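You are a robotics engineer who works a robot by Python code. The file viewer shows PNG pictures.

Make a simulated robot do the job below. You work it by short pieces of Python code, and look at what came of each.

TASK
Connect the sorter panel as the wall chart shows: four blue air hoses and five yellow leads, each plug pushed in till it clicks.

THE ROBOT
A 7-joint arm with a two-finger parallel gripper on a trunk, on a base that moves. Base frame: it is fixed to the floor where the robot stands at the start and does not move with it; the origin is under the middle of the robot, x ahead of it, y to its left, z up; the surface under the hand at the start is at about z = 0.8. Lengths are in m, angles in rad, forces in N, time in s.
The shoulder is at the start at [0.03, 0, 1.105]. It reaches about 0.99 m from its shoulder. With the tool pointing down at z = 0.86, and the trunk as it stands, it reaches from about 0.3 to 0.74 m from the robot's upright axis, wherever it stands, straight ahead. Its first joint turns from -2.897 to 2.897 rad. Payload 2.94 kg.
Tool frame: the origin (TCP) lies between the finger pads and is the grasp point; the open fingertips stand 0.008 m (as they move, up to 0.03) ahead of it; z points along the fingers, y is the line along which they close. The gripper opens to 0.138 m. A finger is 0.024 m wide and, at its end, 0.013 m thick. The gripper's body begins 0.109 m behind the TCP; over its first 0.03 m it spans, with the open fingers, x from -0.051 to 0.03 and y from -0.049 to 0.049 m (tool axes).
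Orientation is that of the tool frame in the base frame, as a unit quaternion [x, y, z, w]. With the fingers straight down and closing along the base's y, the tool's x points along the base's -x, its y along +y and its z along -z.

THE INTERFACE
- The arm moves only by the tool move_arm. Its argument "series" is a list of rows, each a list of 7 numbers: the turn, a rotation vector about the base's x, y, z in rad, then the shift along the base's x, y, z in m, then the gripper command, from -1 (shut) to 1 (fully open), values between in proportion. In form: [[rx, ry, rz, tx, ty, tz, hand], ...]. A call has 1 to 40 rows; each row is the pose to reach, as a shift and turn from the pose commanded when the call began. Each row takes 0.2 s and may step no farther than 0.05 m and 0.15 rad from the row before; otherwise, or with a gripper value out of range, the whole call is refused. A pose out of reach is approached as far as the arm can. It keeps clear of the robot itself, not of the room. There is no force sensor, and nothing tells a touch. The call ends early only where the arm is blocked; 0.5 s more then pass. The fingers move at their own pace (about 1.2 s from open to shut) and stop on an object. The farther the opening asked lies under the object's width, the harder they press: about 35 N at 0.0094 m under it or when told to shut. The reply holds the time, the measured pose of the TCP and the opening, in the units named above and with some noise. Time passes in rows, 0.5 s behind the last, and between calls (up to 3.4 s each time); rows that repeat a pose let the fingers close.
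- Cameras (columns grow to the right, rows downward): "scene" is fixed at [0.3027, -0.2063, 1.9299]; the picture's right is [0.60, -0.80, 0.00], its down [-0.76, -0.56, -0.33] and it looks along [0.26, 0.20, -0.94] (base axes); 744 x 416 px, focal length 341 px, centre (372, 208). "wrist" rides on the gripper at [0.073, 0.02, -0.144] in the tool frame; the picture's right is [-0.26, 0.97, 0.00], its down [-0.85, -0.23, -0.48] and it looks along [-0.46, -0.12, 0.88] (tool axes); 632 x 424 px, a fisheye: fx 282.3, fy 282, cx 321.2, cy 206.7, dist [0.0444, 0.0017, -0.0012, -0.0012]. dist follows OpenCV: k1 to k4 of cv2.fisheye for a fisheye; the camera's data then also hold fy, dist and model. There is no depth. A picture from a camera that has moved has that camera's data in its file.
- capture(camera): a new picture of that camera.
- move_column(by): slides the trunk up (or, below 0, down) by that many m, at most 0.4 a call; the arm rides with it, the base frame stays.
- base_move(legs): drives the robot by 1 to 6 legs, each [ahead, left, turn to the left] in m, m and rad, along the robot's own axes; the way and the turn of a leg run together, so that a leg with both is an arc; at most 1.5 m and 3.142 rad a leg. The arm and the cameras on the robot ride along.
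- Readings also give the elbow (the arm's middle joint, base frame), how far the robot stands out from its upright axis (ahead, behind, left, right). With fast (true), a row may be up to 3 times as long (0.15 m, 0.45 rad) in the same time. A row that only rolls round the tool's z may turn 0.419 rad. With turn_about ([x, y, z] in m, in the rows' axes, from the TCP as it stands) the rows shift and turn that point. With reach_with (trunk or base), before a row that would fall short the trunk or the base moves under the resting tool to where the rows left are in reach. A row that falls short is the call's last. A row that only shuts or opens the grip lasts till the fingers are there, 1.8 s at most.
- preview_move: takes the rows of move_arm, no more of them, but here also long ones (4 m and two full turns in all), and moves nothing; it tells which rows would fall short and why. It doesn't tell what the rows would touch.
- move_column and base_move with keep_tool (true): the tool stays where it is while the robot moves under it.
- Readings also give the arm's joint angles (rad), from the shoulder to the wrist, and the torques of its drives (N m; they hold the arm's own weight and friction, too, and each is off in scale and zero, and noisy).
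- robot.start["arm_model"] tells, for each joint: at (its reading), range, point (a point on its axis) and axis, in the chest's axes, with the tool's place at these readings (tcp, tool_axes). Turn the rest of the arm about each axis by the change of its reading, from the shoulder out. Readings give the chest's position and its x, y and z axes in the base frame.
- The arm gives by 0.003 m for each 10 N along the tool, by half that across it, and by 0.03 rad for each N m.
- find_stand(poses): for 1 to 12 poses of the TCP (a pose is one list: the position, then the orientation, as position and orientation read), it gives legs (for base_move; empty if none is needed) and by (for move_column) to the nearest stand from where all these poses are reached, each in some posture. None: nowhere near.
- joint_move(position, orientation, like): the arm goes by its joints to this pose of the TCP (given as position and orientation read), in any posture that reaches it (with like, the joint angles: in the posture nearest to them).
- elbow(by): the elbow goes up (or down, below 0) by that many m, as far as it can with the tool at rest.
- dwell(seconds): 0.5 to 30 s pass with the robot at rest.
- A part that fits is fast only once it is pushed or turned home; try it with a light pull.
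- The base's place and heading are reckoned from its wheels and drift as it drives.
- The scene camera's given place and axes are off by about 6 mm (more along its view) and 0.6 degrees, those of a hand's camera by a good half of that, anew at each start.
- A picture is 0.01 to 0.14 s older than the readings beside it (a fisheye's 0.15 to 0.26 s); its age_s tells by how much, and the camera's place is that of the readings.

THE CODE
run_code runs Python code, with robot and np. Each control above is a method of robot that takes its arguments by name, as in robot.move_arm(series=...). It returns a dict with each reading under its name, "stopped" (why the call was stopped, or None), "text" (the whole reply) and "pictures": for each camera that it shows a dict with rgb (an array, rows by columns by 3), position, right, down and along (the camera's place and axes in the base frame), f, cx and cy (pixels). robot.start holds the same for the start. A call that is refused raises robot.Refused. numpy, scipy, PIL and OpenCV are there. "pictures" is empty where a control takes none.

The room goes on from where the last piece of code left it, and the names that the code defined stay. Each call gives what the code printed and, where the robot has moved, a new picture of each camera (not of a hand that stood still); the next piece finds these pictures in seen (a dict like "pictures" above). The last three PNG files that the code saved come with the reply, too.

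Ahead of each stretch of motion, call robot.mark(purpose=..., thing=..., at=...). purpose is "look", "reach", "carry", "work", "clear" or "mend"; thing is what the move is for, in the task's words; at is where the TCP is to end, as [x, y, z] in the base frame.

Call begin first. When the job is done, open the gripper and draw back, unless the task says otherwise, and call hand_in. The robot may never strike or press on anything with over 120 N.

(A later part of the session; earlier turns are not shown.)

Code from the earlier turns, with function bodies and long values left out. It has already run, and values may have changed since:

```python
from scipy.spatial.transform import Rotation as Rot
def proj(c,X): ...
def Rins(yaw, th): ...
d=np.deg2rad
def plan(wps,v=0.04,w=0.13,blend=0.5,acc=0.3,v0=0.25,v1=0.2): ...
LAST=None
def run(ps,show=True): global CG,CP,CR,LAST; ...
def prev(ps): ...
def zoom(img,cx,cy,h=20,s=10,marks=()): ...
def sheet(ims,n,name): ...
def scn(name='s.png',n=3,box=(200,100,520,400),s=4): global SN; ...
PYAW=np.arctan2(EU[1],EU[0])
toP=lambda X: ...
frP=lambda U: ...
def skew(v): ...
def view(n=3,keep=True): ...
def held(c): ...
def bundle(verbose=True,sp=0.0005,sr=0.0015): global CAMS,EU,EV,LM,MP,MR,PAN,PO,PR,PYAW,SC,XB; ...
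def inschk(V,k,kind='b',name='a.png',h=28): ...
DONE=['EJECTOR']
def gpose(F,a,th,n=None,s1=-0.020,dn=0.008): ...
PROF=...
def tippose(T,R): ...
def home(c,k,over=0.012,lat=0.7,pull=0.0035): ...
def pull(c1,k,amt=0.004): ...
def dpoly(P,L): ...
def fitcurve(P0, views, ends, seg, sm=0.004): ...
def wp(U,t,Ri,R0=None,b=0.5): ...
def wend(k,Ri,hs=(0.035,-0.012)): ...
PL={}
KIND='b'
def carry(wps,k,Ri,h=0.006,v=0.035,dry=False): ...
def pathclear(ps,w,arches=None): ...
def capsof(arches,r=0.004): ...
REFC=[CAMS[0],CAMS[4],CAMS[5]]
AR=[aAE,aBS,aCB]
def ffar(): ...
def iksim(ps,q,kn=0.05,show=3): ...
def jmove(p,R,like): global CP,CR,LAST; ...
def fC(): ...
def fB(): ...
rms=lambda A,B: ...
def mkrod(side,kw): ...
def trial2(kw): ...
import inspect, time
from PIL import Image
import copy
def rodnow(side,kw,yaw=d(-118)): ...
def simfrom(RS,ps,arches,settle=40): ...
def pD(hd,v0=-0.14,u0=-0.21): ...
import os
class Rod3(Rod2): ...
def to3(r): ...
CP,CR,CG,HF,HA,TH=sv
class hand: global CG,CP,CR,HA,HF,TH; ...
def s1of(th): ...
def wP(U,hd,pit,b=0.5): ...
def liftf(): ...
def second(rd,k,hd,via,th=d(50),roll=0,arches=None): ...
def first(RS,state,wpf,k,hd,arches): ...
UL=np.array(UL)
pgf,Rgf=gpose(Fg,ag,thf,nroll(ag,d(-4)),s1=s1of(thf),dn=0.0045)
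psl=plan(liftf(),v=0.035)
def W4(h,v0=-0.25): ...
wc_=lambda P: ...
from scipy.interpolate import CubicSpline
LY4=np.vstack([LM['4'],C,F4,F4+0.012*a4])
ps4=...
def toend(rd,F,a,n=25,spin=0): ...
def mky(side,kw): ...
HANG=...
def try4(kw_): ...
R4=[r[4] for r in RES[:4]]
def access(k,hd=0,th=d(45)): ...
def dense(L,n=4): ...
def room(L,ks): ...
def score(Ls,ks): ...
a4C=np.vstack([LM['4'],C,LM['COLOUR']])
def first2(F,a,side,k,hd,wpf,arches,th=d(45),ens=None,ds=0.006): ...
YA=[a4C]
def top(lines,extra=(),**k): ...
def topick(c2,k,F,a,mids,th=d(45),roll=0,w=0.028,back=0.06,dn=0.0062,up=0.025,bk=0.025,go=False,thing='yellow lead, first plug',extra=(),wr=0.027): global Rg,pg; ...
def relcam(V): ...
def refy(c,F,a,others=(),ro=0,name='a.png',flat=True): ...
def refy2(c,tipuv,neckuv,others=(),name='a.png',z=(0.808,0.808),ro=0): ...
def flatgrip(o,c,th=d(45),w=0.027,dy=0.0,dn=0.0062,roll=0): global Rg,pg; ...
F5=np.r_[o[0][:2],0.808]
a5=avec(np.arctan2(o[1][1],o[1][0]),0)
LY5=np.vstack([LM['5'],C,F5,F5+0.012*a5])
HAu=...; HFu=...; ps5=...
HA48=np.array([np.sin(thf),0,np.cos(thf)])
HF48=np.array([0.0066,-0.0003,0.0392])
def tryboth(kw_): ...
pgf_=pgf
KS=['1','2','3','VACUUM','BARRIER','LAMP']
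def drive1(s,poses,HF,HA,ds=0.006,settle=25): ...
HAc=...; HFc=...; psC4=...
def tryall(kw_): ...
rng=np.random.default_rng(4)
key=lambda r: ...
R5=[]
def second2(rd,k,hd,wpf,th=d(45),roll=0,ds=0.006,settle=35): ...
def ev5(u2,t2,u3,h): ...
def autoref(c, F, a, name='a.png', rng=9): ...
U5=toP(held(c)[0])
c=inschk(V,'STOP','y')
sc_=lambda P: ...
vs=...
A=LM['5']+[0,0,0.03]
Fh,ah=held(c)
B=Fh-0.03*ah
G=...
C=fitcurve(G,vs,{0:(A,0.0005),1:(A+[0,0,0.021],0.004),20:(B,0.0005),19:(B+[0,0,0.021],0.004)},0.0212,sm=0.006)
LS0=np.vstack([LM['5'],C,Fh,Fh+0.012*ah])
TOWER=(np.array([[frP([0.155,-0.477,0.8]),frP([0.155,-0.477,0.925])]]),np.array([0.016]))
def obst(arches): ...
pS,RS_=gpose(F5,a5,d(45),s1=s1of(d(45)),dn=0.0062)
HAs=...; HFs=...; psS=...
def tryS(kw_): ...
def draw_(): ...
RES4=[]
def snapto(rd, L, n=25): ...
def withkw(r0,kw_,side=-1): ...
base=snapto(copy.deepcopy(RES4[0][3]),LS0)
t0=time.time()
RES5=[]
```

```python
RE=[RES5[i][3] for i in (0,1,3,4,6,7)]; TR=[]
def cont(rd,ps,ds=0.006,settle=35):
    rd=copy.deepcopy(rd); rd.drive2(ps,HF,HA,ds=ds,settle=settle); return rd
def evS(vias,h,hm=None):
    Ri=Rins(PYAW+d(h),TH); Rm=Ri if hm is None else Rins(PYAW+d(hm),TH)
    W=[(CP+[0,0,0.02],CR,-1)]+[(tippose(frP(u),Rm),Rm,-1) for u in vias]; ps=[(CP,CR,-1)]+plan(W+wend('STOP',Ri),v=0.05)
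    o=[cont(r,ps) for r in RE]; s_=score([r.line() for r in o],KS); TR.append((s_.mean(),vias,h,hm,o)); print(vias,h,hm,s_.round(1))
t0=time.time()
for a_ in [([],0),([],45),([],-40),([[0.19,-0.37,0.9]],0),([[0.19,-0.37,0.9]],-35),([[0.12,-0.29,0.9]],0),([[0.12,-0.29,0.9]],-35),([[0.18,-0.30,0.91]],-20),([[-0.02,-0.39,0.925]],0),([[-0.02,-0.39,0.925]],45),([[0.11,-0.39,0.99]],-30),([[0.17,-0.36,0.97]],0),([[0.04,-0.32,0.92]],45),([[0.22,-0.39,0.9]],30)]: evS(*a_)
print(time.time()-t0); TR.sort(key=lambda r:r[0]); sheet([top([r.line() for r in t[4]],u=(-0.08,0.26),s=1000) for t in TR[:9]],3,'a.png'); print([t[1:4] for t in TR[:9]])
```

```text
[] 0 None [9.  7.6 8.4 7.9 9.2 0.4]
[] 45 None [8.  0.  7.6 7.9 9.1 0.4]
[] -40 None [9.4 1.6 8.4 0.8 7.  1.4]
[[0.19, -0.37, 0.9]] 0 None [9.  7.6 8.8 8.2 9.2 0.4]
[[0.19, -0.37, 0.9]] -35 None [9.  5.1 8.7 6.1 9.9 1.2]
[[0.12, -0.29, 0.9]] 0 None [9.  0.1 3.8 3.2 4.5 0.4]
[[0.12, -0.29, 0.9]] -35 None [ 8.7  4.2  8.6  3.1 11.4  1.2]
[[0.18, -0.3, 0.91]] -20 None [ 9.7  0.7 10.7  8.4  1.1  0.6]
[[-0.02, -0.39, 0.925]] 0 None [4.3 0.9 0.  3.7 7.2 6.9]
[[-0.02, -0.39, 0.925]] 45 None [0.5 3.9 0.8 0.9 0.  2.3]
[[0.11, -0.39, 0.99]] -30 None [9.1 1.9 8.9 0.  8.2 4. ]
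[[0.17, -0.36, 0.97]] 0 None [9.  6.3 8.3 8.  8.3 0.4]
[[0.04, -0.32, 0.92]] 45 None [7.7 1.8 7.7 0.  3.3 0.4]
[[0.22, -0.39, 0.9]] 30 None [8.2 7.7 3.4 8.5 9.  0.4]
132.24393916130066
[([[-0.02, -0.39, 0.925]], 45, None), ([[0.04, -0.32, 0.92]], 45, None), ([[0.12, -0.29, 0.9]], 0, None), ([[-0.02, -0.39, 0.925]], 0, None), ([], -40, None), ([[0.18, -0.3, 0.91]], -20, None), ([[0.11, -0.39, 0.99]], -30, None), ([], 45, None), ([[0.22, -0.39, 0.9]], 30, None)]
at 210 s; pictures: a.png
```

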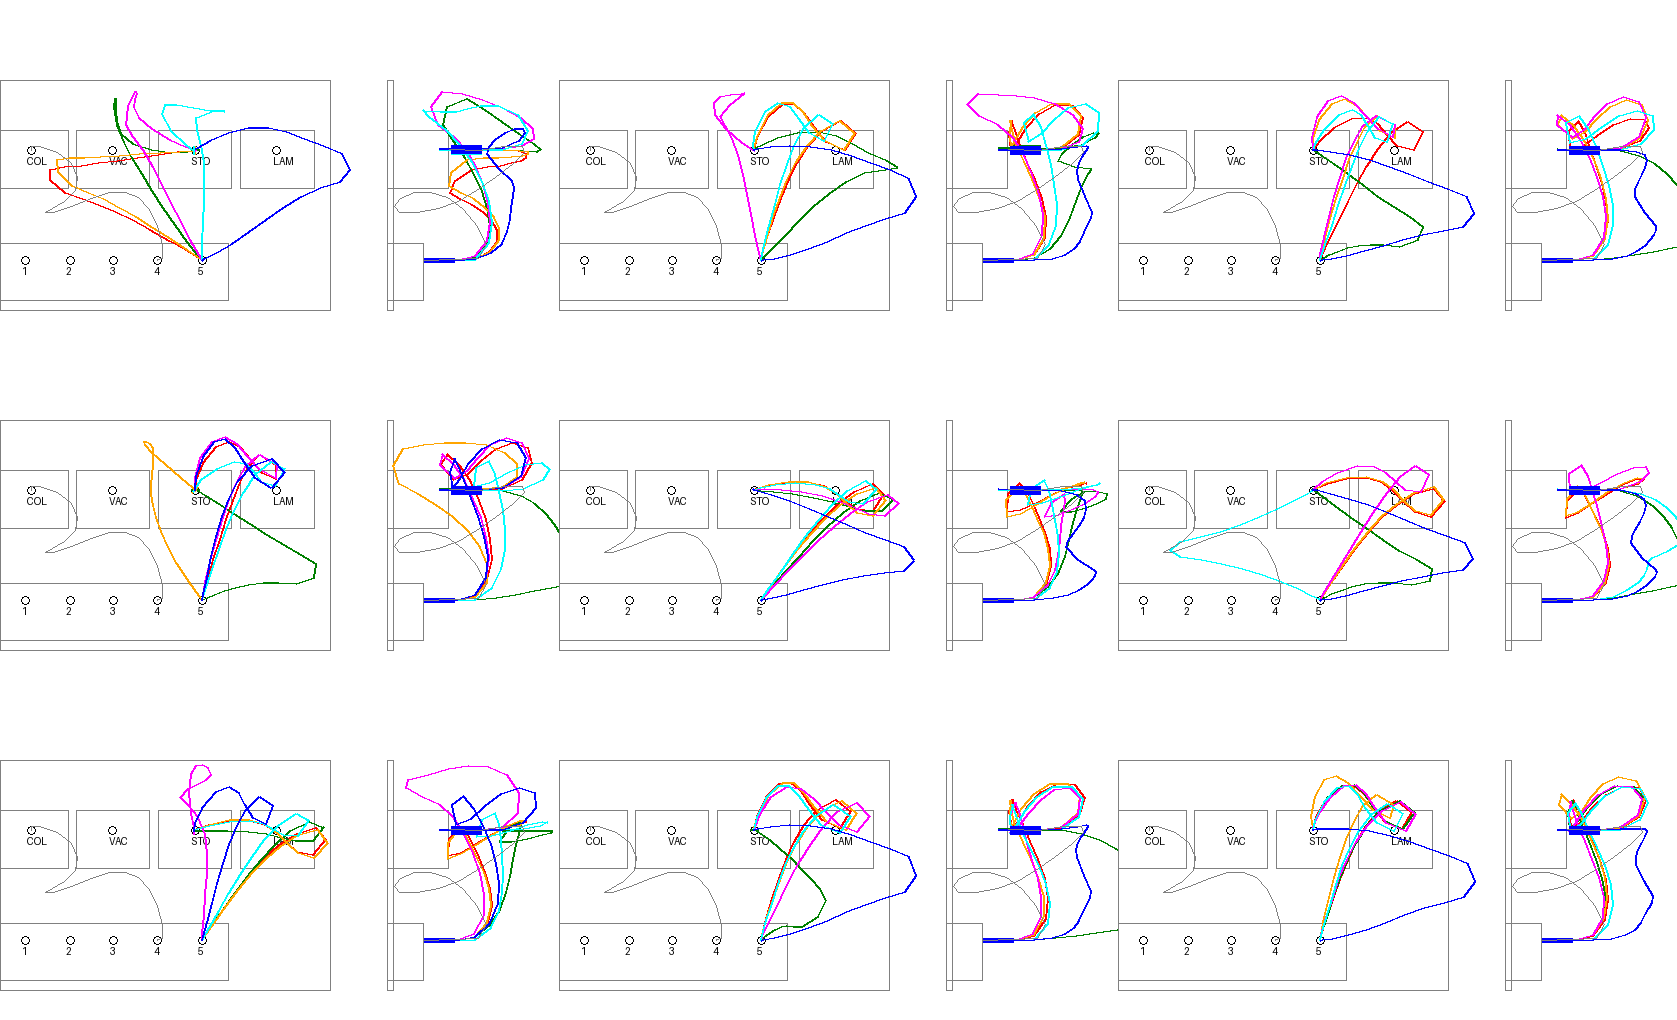

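```python
src=inspect.getsource(Rod3.step).replace('kc=60.','kc=s.kc').replace('0.3); s.X=X','0.5); s.X=X'); import textwrap; ns={}; exec(textwrap.dedent(src),globals(),ns); Rod3.step=ns['step']; Rod3.kc=250.
TR=[]; t0=time.time()
for a_ in [([],0),([[0.12,-0.27,0.92],[0.21,-0.30,0.89],[0.19,-0.38,0.91]],0),([[0.12,-0.27,0.92],[0.21,-0.30,0.89],[0.19,-0.38,0.91]],30),([[0.15,-0.25,0.95]],30),([[0.15,-0.25,0.95]],0),([[0.08,-0.33,1.0]],30),([[0.08,-0.33,1.0]],0),([[0.0,-0.36,0.94]],30),([[0.0,-0.36,0.94]],60),([[-0.06,-0.42,0.92],[-0.06,-0.42,0.88]],-50),([[0.12,-0.30,0.93]],50),([[0.2,-0.28,0.93]],45)]: evS(*a_)
print(time.time()-t0); sheet([top([r.line() for r in t[4]],u=(-0.06,0.26),s=1000) for t in TR],3,'a.png')
```

```text
[] 0 None [8.7 7.6 8.6 8.  9.3 6. ]
[[0.12, -0.27, 0.92], [0.21, -0.3, 0.89], [0.19, -0.38, 0.91]] 0 None [8.3 4.2 3.6 3.3 3.7 0. ]
[[0.12, -0.27, 0.92], [0.21, -0.3, 0.89], [0.19, -0.38, 0.91]] 30 None [8.5 0.  7.4 0.  3.9 0. ]
[[0.15, -0.25, 0.95]] 30 None [8.4 0.  3.2 1.2 3.9 0. ]
[[0.15, -0.25, 0.95]] 0 None [8.2 1.  8.6 0.  0.  0.6]
[[0.08, -0.33, 1.0]] 30 None [8.5 0.2 9.1 8.8 0.  0. ]
[[0.08, -0.33, 1.0]] 0 None [8.2 3.7 0.  8.2 0.2 0. ]
[[0.0, -0.36, 0.94]] 30 None [0.  4.7 0.  8.3 3.7 8.2]
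[[0.0, -0.36, 0.94]] 60 None [ 0.6 10.   1.7  0.1  2.6  0. ]
[[-0.06, -0.42, 0.92], [-0.06, -0.42, 0.88]] -50 None [0.4 1.7 7.8 1.8 1.6 0. ]
[[0.12, -0.3, 0.93]] 50 None [2.8 2.7 0.  0.  4.4 0.6]
[[0.2, -0.28, 0.93]] 45 None [9.4 0.3 0.  0.  0.3 0. ]
121.15057063102722
at 210 s; pictures: a.png
```

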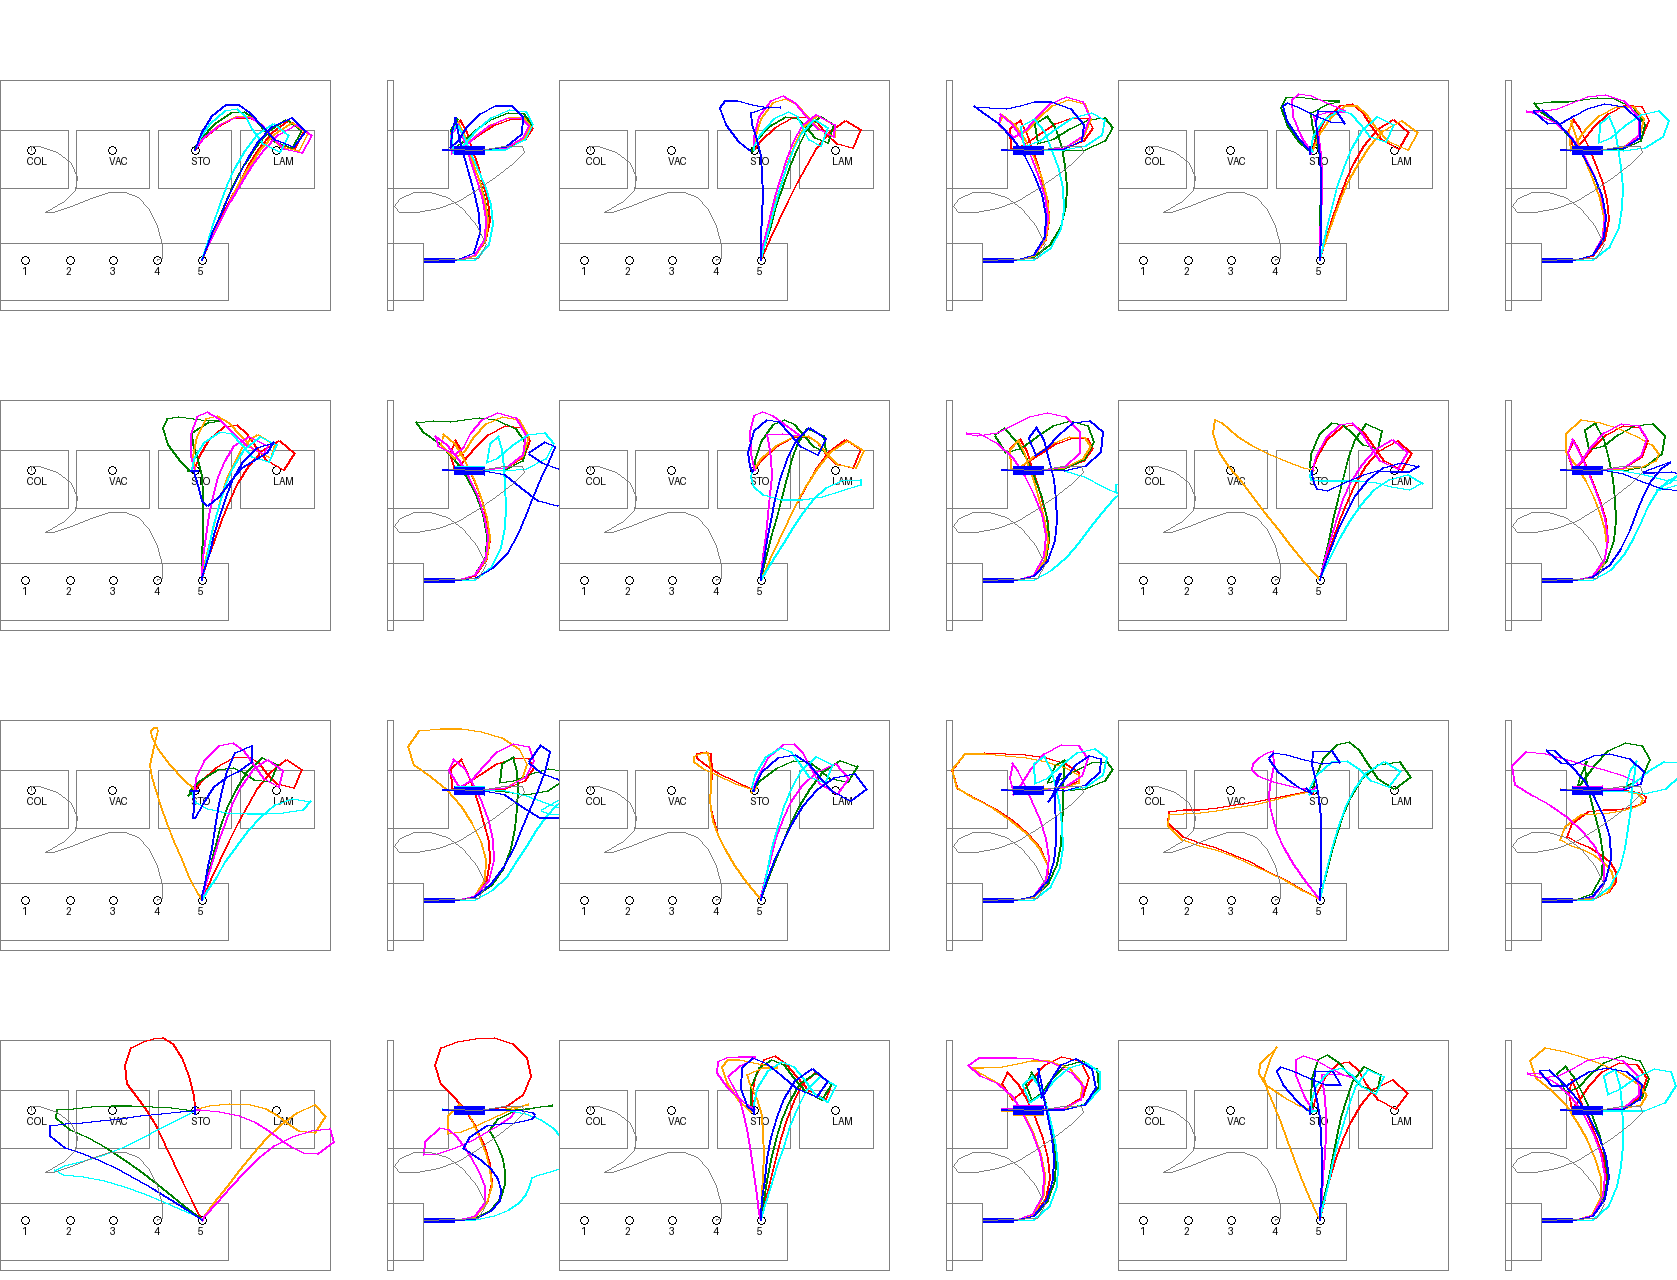

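```python
TR=[]; t0=time.time()
for a_ in [([[0.15,-0.28,0.94]],45),([[0.15,-0.28,0.94]],60),([[0.17,-0.26,0.95]],45),([[0.17,-0.26,0.95]],35,55),([[0.14,-0.27,0.96],[0.21,-0.33,0.93]],45),([[0.14,-0.27,0.96],[0.21,-0.33,0.93]],25,50),([[0.22,-0.27,0.94]],45),([[0.22,-0.27,0.94]],30,55),([[0.22,-0.27,0.94]],60)]: evS(*a_)
print(time.time()-t0); sheet([top([r.line() for r in t[4]],u=(-0.06,0.26),s=1000) for t in TR],3,'a.png')
for vias,h in (([[0.17,-0.26,0.95]],45),([[0.22,-0.27,0.94]],45),([[0.22,-0.27,0.94]],60)):
    Ri=Rins(PYAW+d(h),TH); W=[(CP+[0,0,0.02],CR,-1)]+[(tippose(frP(u),Ri),Ri,-1) for u in vias]; ps=carry(W,'STOP',Ri,dry=True); o=iksim(ps,LAST['joint angles'],kn=0,show=0); pathclear(ps,0.016); print(o[-1].round(2),o[:,1].min())
```

```text
[[0.15, -0.28, 0.94]] 45 None [7.6 0.  7.6 0.  5.5 0. ]
[[0.15, -0.28, 0.94]] 60 None [7.5 1.3 0.  0.  3.5 0. ]
[[0.17, -0.26, 0.95]] 45 None [8.3 0.  2.9 0.  1.  0. ]
[[0.17, -0.26, 0.95]] 35 55 [8.4 0.  3.1 2.  2.5 0. ]
[[0.14, -0.27, 0.96], [0.21, -0.33, 0.93]] 45 None [2.9 0.  8.5 0.  0.  0. ]
[[0.14, -0.27, 0.96], [0.21, -0.33, 0.93]] 25 50 [8.2 0.  0.  0.  0.6 0.5]
[[0.22, -0.27, 0.94]] 45 None [8.2 0.  0.  0.  0.  0. ]
[[0.22, -0.27, 0.94]] 30 55 [3.3 0.  0.  0.2 5.  3.6]
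[[0.22, -0.27, 0.94]] 60 None [8.3 0.  0.  0.  0.  1.1]
108.5812463760376
16 every row is in reach
min clear [finger-box, body-box, plugs, cables] [ 22.4 105.9  40.6  36.9] at [15 15 15  6] of 16 max reach 0.555
[-1.65 -1.43 -1.72  1.55 -0.87  0.8  -0.83  0.  ] -1.429002885648912
16 every row is in reach
min clear [finger-box, body-box, plugs, cables] [ 22.4 105.9  40.6  42.6] at [15 15 15  0] of 16 max reach 0.583
[-1.65 -1.43 -1.72  1.55 -0.87  0.8  -0.82  0.  ] -1.4303537347040653
18 every row is in reach
min clear [finger-box, body-box, plugs, cables] [ 22.4 104.   32.3  42.6] at [17  9 17  0] of 18 max reach 0.635
[-1.77 -1.46 -1.73  1.28 -0.68  1.07 -1.21  0.  ] -1.4563901067189666
at 210 s; pictures: scene, wrist, a.png
```

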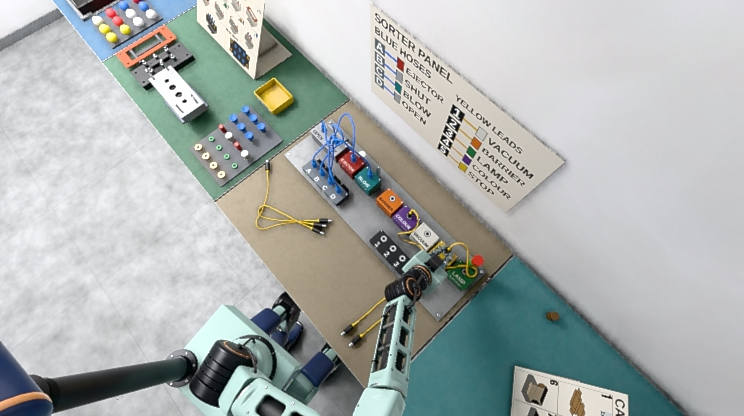

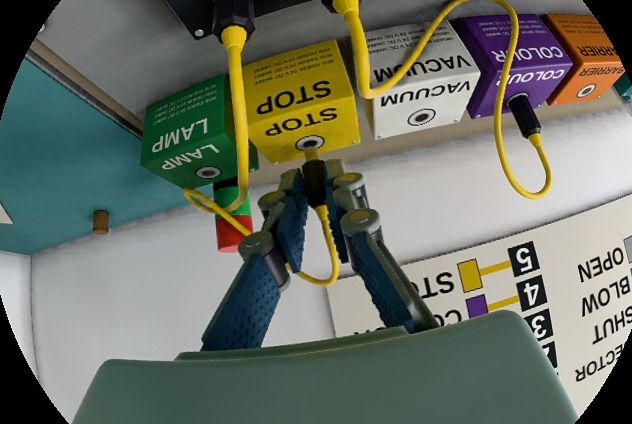

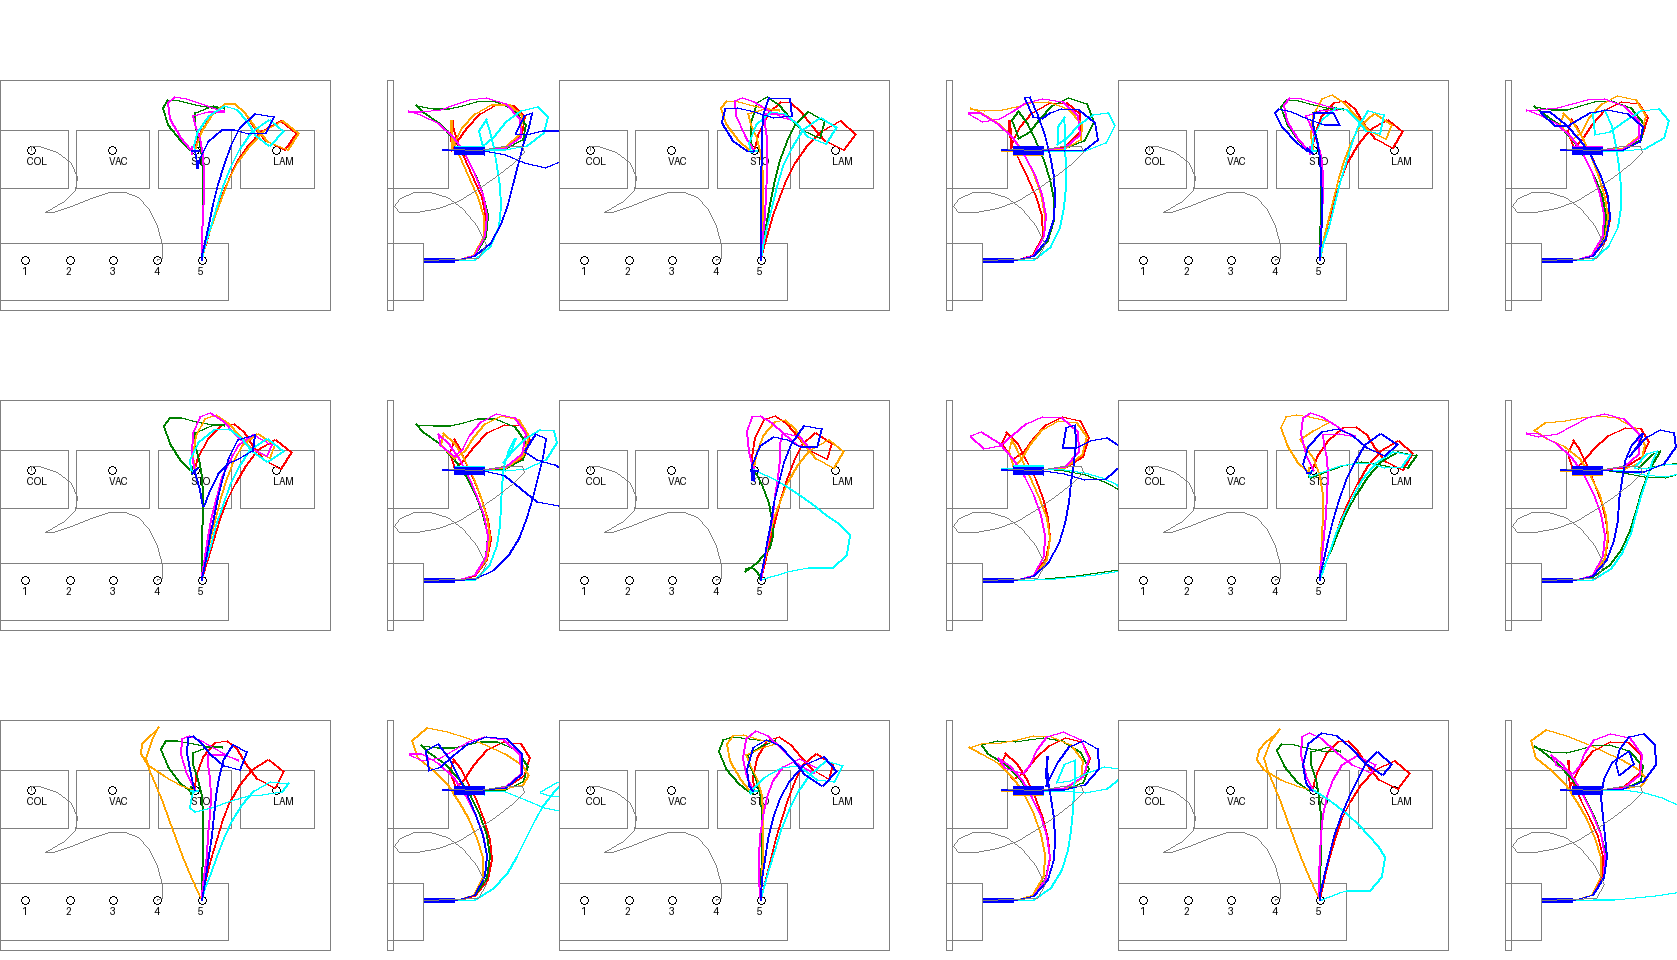

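```python
Ri=Rins(PYAW+d(45),TH); W=[(CP+[0,0,0.02],CR,-1),(tippose(frP([0.225,-0.27,0.94]),Ri),Ri,-1),(tippose(LM['STOP']+frP([0.004,0.008,0.04])-frP([0,0,0]),Ri),Ri,-1),(tippose(LM['STOP']+[0,0,0.018],Ri),Ri,-1)]
ps=plan(W,v=0.03,w=0.11); print(len(ps),prev(ps)); pathclear(ps,0.016)
robot.mark(purpose='mend',thing='yellow lead: lay its slack clear of the LAMP socket',at=ps[-1][0].tolist())
run(ps); V=view(); c=inschk(V,'STOP','y',h=40); scn('s.png',n=2,box=(390,200,510,320),s=8); Image.fromarray(c['rgb']).crop((130,0,480,330)).resize((1050,990),Image.BICUBIC).save('w.png')
```

```text
15 every row is in reach
min clear [finger-box, body-box, plugs, cables] [ 29.7 117.8  42.   41.9] at [ 0 14 14  0] of 15 max reach 0.586
rows 15 t 213.5 stopped None pos [0.5979, -0.2661, 0.9227] err mm [-0.1 -0.4 -0.5] rot mrad [-2.3  0.7 -0.6] w 0.0163
   q [-1.674, -1.281, -1.855, 1.555, -0.623, 0.719, -0.958] tau [1.23, 18.76, 9.16, -1.25, 0.73, -0.57, 0.13]
pnp ['1', '2', 'VACUUM', 'STOP', 'LAMP', "'1", "'2", "'3", "'VACUUM", "'STOP"] [ 0.2 -0.1  2.1 -1.7 -1.1 -0.7] rms 0.63 sd [0.25 0.1  0.16]
tip-socket mm [-0.1 -0.4 18.6] axis [ 0.001 -0.001 -1.   ] tcp-cmd [-0.2 -0.3  0.1]
at 214 s; pictures: scene, wrist, a.png, s.png, w.png
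```

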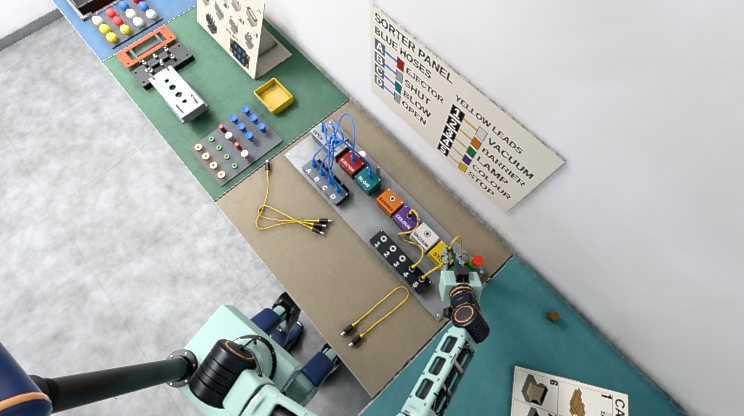

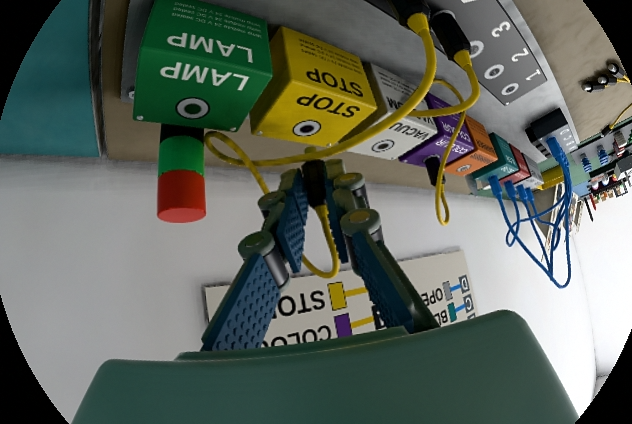

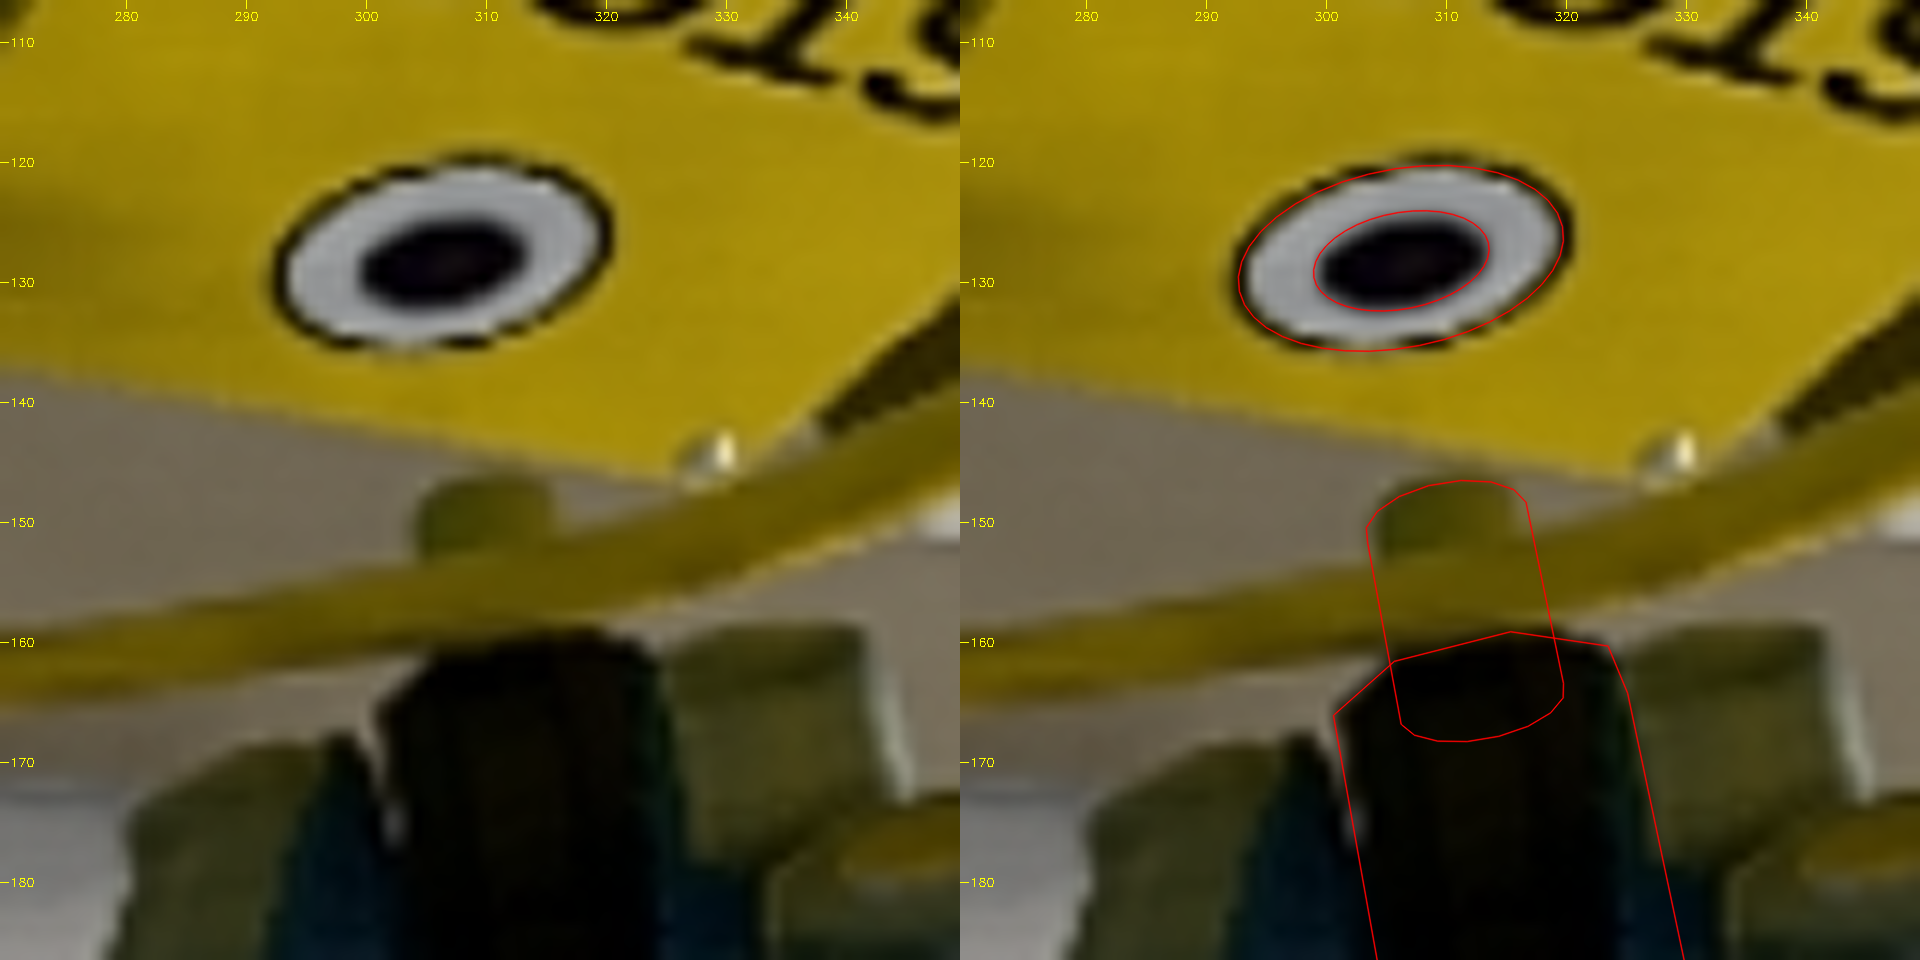

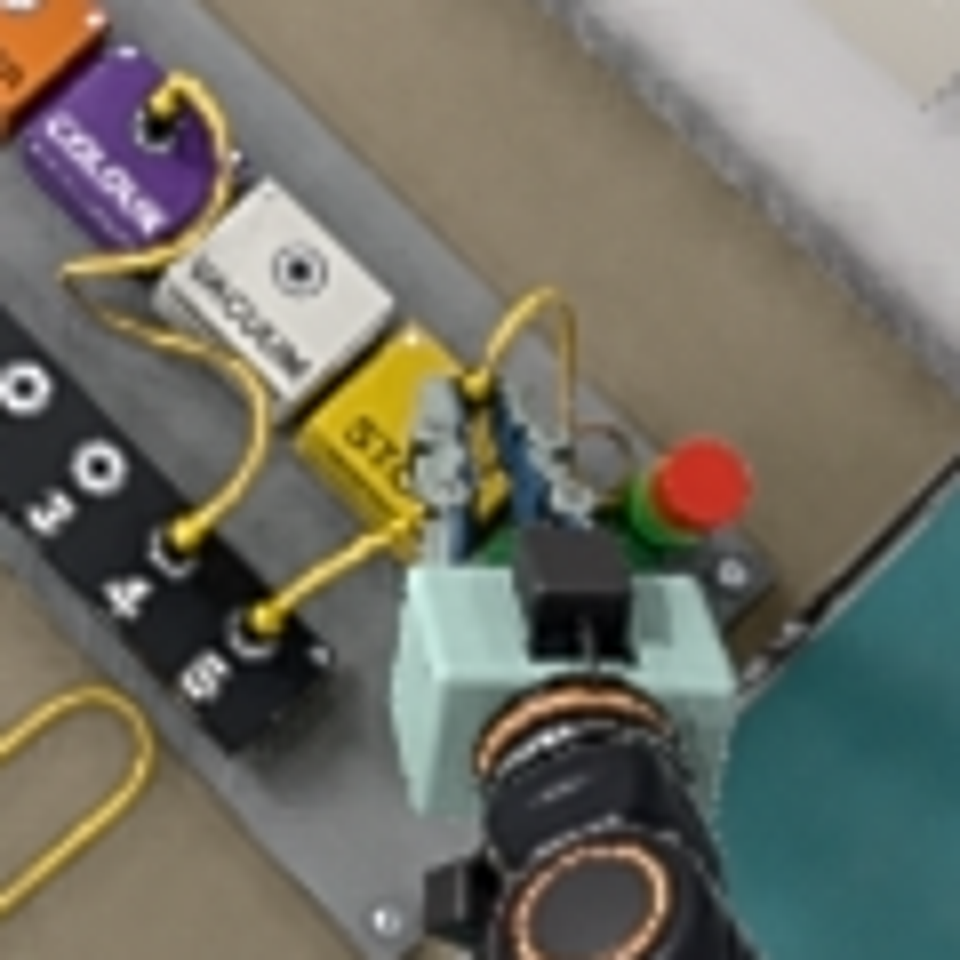

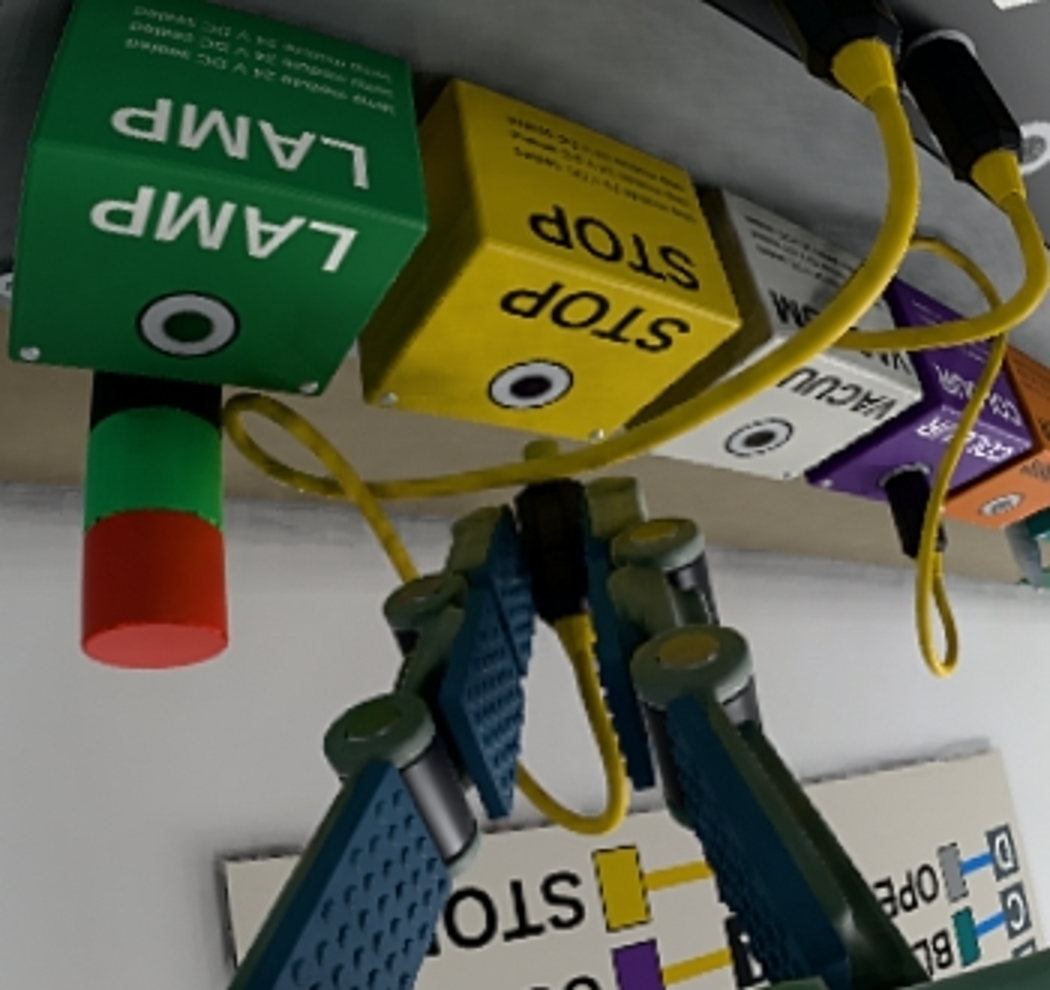

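```python
def enter(c,k,depth=0.0035,bias=(0,0,0),gain=1.0):
    F,a=held(c); off=F+PROF[KIND][0][0]*a-LM[k]-np.array(bias); print('off',(off*1e3).round(1)); pz=CP-off*[gain,gain,1]
    robot.mark(purpose='work',thing=('blue air hose' if KIND=='b' else 'yellow lead')+' plug into socket '+k,at=(pz-[0,0,0.012]).tolist())
    zs=[max(off[2]*0.7,0.003),0.0015,-0.001,-depth] if off[2]<0.01 else [off[2]*0.8,off[2]*0.5,0.0045,0.0015,-0.001,-depth]
    run([(pz+[0,0,z],CR,-1) for z in zs]); return inschk(view(),k,KIND)
def seat(c,k,**kw):
    REFC.append(c); c=enter(c,k,**kw); os.replace('a.png','e.png'); F,a=held(c); off=F+PROF[KIND][0][0]*a-LM[k]
    if off[2]<-0.0003 and np.hypot(*off[:2])<0.0012:
        c1=home(c,k); c2=pull(c1,k); return c2,True
    print('NOT ENTERED'); return c,False
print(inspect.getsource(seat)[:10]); c2,ok=seat(c,'STOP'); print(ok)
```

```text
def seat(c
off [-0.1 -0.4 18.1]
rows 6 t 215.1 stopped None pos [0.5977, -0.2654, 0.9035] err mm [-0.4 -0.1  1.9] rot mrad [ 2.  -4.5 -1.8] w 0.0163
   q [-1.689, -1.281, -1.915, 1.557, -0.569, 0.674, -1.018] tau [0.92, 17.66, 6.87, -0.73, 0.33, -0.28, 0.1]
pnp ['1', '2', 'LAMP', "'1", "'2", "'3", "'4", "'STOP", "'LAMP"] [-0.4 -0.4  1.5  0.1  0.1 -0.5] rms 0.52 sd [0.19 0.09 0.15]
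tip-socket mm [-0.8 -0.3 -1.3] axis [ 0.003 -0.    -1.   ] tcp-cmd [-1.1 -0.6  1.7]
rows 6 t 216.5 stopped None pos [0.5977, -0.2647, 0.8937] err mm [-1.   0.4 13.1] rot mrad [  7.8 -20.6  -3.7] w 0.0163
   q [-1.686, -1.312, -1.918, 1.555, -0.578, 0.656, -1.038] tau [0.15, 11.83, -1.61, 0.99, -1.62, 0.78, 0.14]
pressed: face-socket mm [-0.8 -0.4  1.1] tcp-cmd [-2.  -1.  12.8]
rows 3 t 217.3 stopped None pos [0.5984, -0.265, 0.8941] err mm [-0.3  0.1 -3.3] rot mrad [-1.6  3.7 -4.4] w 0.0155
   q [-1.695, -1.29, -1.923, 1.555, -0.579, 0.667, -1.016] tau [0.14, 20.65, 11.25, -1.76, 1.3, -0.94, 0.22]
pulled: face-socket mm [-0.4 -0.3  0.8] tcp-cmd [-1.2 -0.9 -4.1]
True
at 217 s; pictures: scene, wrist, e.png, a.png
```

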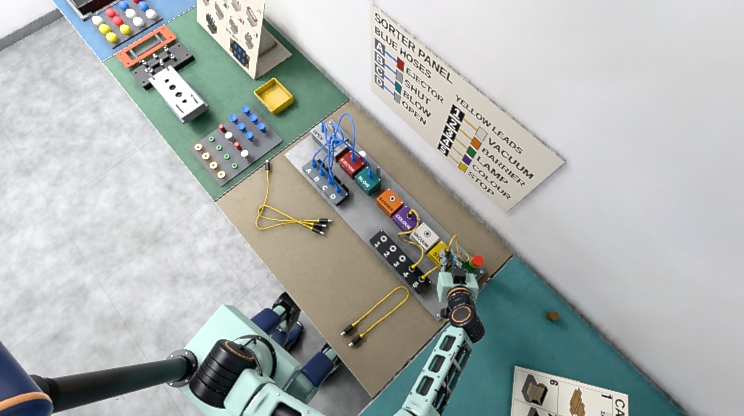

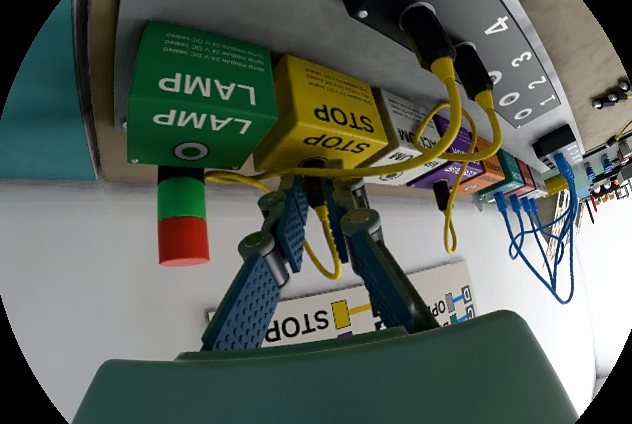

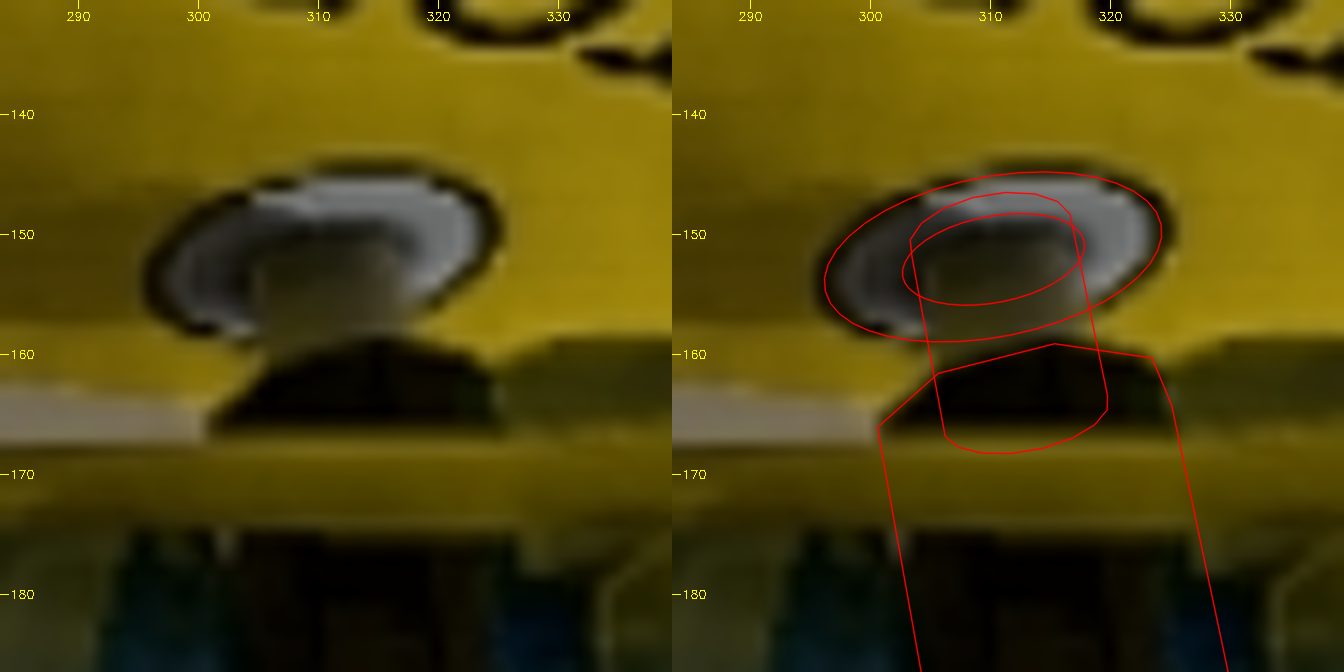

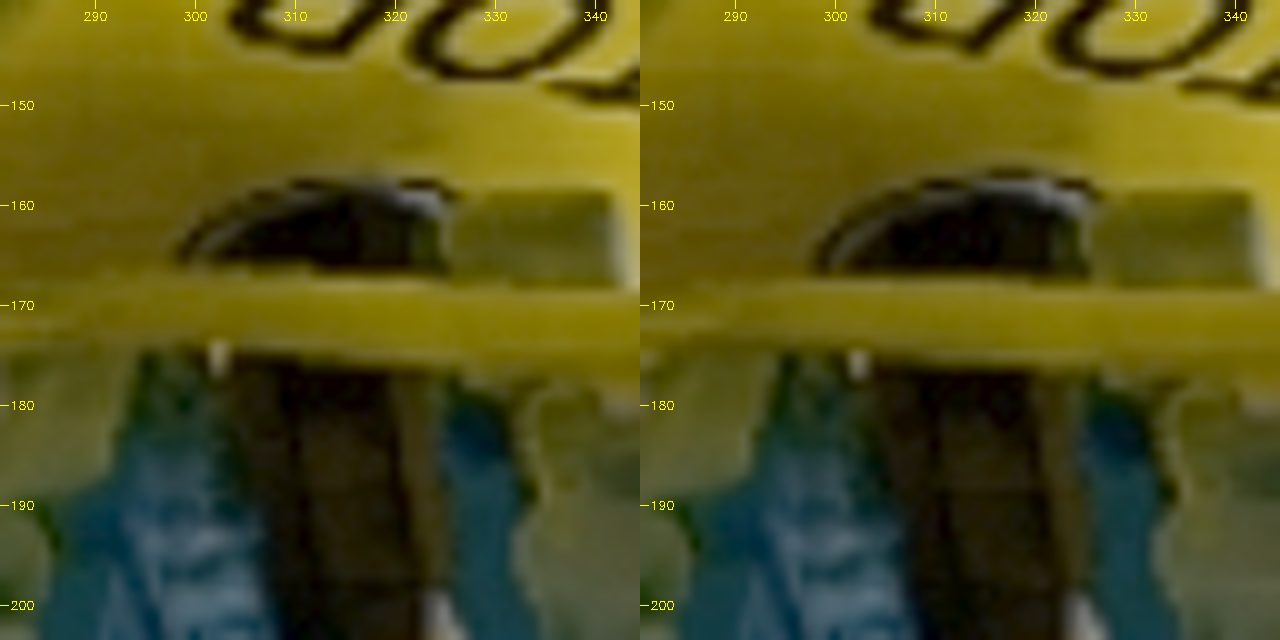

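```python
DONE.append('STOP'); cS2=c2
k0=dict(EI=2e-4,ty=1e-5,mp=0.012,rho=0.03,mu=0.4,tw=3,neck=4)
def freeend(r): r.end=None; r.gc=None; return r
B4=withkw(R4[0],k0,1) if hasattr(R4[0],'caps') else None
B4.end=None; B4.gc=None; snapto(B4,LY4,40)
B5=freeend(withkw(R5[0],k0,-1)); snapto(B5,LY5,40)
BH=mky(1,k0); BH.drive([(pgf_,Rgf,-1)]+psl[3::4]+ps4[:1],HF48,HA48,settle=30,ds=0.008)
BC=copy.deepcopy(B4); BC.drive2(psC4,HFc,HAc,ds=0.007,settle=15); a4Cx=np.vstack([a4C,a4C[-1]-[0,0,0.012]]); snapto(BC,a4Cx,40)
BS=copy.deepcopy(B5); BS.drive2(psS,HFs,HAs,ds=0.007,settle=5); snapto(BS,LS0,40)
print([round(rms(b.line(),L)*1e3,1) for b,L in ((B4,LY4),(B5,LY5),(BC,a4Cx),(BS,LS0))])
def relax(b,kw_,side,L,sp=0,n=45):
    r=withkw(b,kw_,side)
    if sp: r.end=(r.end[0],Rot.from_rotvec([0,0,sp]).as_matrix()@r.end[1])
    if L is not None: snapto(r,L,6)
    for _ in range(n): r.step(r.p0,r.R0,it=3)
    return r
def stat(kw_):
    r=relax(BH,kw_,1,None,n=60); eh=np.sqrt((dpoly(HANG,proj(SN,r.line()))**2).mean())
    if eh>3.5: return None
    e=[rms(relax(B4,kw_,1,LY4).line(),LY4),rms(relax(B5,kw_,-1,LY5).line(),LY5),min(rms(relax(BC,kw_,1,a4Cx,s_).line(),a4Cx) for s_ in (-0.3,0.3)),min(rms(relax(BS,kw_,-1,LS0,s_).line(),LS0) for s_ in (-0.3,0.3))]
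    return np.r_[eh,np.array(e)*1e3],kw_
t0=time.time(); RES6=[]
while time.time()-t0<150:
    EI=np.exp(rng.uniform(np.log(8e-5),np.log(4e-4))); kw_=dict(EI=EI,ty=np.exp(rng.uniform(np.log(5e-6),np.log(2e-4))),mp=max(0.002,(EI/1.6e-4)*0.018*np.exp(rng.uniform(-0.5,0.4))-0.006),rho=0.03,mu=np.exp(rng.uniform(np.log(0.15),np.log(1))),tw=np.exp(rng.uniform(np.log(1),np.log(7))),neck=rng.choice([1,2,4,30])); o=stat(kw_)
    if o: RES6.append(o)
RES6.sort(key=lambda r:r[0]@[3,1,1,1,1]); print(len(RES6))
for e,k_ in RES6[:14]: print(e.round(1),{k:float('%.3g'%v) for k,v in k_.items()})
```

```text
[np.float64(2.3), np.float64(1.3), np.float64(3.6), np.float64(3.1)]
52
[ 1.7 38.3 12.9 13.6 10.6] {'EI': 0.000105, 'ty': 9.35e-05, 'mp': 0.002, 'rho': 0.03, 'mu': 0.808, 'tw': 2.97, 'neck': 30.0}
[ 2.5 40.1 13.  14.4  8.5] {'EI': 0.000182, 'ty': 0.000191, 'mp': 0.0115, 'rho': 0.03, 'mu': 0.579, 'tw': 2.13, 'neck': 4.0}
[ 2.9 36.5 11.5 15.3 11.5] {'EI': 0.000145, 'ty': 0.000148, 'mp': 0.00397, 'rho': 0.03, 'mu': 0.638, 'tw': 1.16, 'neck': 30.0}
[ 2.4 43.3 15.2 13.9  9.1] {'EI': 0.000166, 'ty': 5.42e-05, 'mp': 0.00977, 'rho': 0.03, 'mu': 0.955, 'tw': 4.09, 'neck': 4.0}
[ 2.8 42.6 16.1 14.   7.9] {'EI': 0.000203, 'ty': 1.95e-05, 'mp': 0.0123, 'rho': 0.03, 'mu': 0.895, 'tw': 2.59, 'neck': 4.0}
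[ 2.8 42.2 16.4 16.   9.4] {'EI': 0.000224, 'ty': 3.56e-05, 'mp': 0.0151, 'rho': 0.03, 'mu': 0.669, 'tw': 1.17, 'neck': 4.0}
[ 2.2 42.5 14.9 18.9 10.2] {'EI': 0.000103, 'ty': 7.11e-05, 'mp': 0.00528, 'rho': 0.03, 'mu': 0.161, 'tw': 1.3, 'neck': 30.0}
[ 2.2 35.5 28.3 13.5  9.2] {'EI': 8.81e-05, 'ty': 1.42e-05, 'mp': 0.00277, 'rho': 0.03, 'mu': 0.644, 'tw': 1.66, 'neck': 4.0}
[ 2.7 43.4 19.5 14.5  8.2] {'EI': 0.00012, 'ty': 4.21e-05, 'mp': 0.00952, 'rho': 0.03, 'mu': 0.589, 'tw': 3.2, 'neck': 4.0}
[ 3.2 31.4 29.3 14.  11.7] {'EI': 8.27e-05, 'ty': 1.47e-05, 'mp': 0.00501, 'rho': 0.03, 'mu': 0.451, 'tw': 1.04, 'neck': 4.0}
[ 3.4 44.9 17.8 15.   8.4] {'EI': 0.000238, 'ty': 9.6e-05, 'mp': 0.0135, 'rho': 0.03, 'mu': 0.546, 'tw': 1.83, 'neck': 2.0}
[ 2.3 40.  26.5 14.   9.1] {'EI': 8.09e-05, 'ty': 5.45e-05, 'mp': 0.002, 'rho': 0.03, 'mu': 0.322, 'tw': 2.18, 'neck': 4.0}
[ 3.5 41.7 11.2 16.1 17.4] {'EI': 0.000126, 'ty': 0.000133, 'mp': 0.0134, 'rho': 0.03, 'mu': 0.358, 'tw': 3.4, 'neck': 30.0}
[ 2.3 42.1 20.9 14.1 13.7] {'EI': 8.58e-05, 'ty': 2.26e-05, 'mp': 0.0029, 'rho': 0.03, 'mu': 0.645, 'tw': 3.64, 'neck': 30.0}
at 217 s; pictures: none, as the robot has not moved
```

```python
EYK=[RES6[0][1],RES6[1][1],RES6[2][1],RES6[4][1],dict(RES5[0][2],mu=0.15)]
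a5S=np.vstack([LM['5'],CubicSpline([0,.08,.2,.35,.47,.55,.63,.75,.87,.94,1],np.vstack([LM['5']+[0,0,0.03],frP([[0.012,-0.403,0.893],[0.06,-0.41,0.903],[0.125,-0.43,0.885],[0.155,-0.455,0.865],[0.17,-0.44,0.855],[0.155,-0.425,0.865],[0.165,-0.405,0.91],[0.135,-0.392,0.935],[0.113,-0.394,0.915]]),LM['STOP']+[0,0,0.03]]))(np.linspace(0,1,21)),LM['STOP']])
AR.append(a5S); YA=[a4C,a5S]; KS=['1','2','VACUUM','BARRIER']; t0=time.time(); ims=[]
for nm,side,k1,h1,v1,k2,h2,via in (('u1',-1,'3',0,[[-0.11,-0.33,0.90]],'LAMP',15,[[-0.1,-0.46,0.89],[0.03,-0.50,0.905]]),('u1',-1,'LAMP',10,[[-0.11,-0.46,0.90],[0.03,-0.49,0.91]],'3',0,[[-0.10,-0.32,0.89]]),('u2',1,'LAMP',10,[[-0.11,-0.47,0.90],[0.03,-0.49,0.91]],'3',0,[[-0.10,-0.32,0.89]]),('u2',1,'3',0,[[-0.11,-0.33,0.90]],'LAMP',15,[[-0.1,-0.46,0.89],[0.03,-0.50,0.905]])):
    F,a,_=PL[nm]; U=toP(F)
    A1=first2(F,a,side,k1,h1,lambda Ri:[wp(U+[0,0,0.05],0.1,Ri),wp(v1[0],0.85,Ri)]+[wp(x,1,Ri) for x in v1[1:]],YA,ds=0.007); ims.append(top([r.line() for r in A1],[UL]))
    A2=[second2(r,k2,h2,lambda Ri:[wp(toP(r.free()[0])+[0,0,0.05],0.1,Ri),wp(via[0],0.8,Ri)]+[wp(x,1,Ri) for x in via[1:]],ds=0.007) for r in A1]
    print(nm,k1,score([r.line() for r in A1],[k2]).round(1),score([r.line() for r in A2],KS).round(1)); ims.append(top([r.line() for r in A2]))
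print(time.time()-t0); sheet(ims,4,'a.png')
```

```text
u1 3 [0. 0. 0. 0. 0.] [0. 0. 0. 0. 0.]
u1 LAMP [0. 0. 0. 0. 0.] [0.  0.  0.1 0.  0. ]
u2 LAMP [0.  0.4 0.  0.  0. ] [1.  3.2 0.2 0.  2.9]
u2 3 [0. 0. 0. 0. 0.] [0. 0. 0. 0. 0.]
60.7558958530426
at 217 s; pictures: a.png
```

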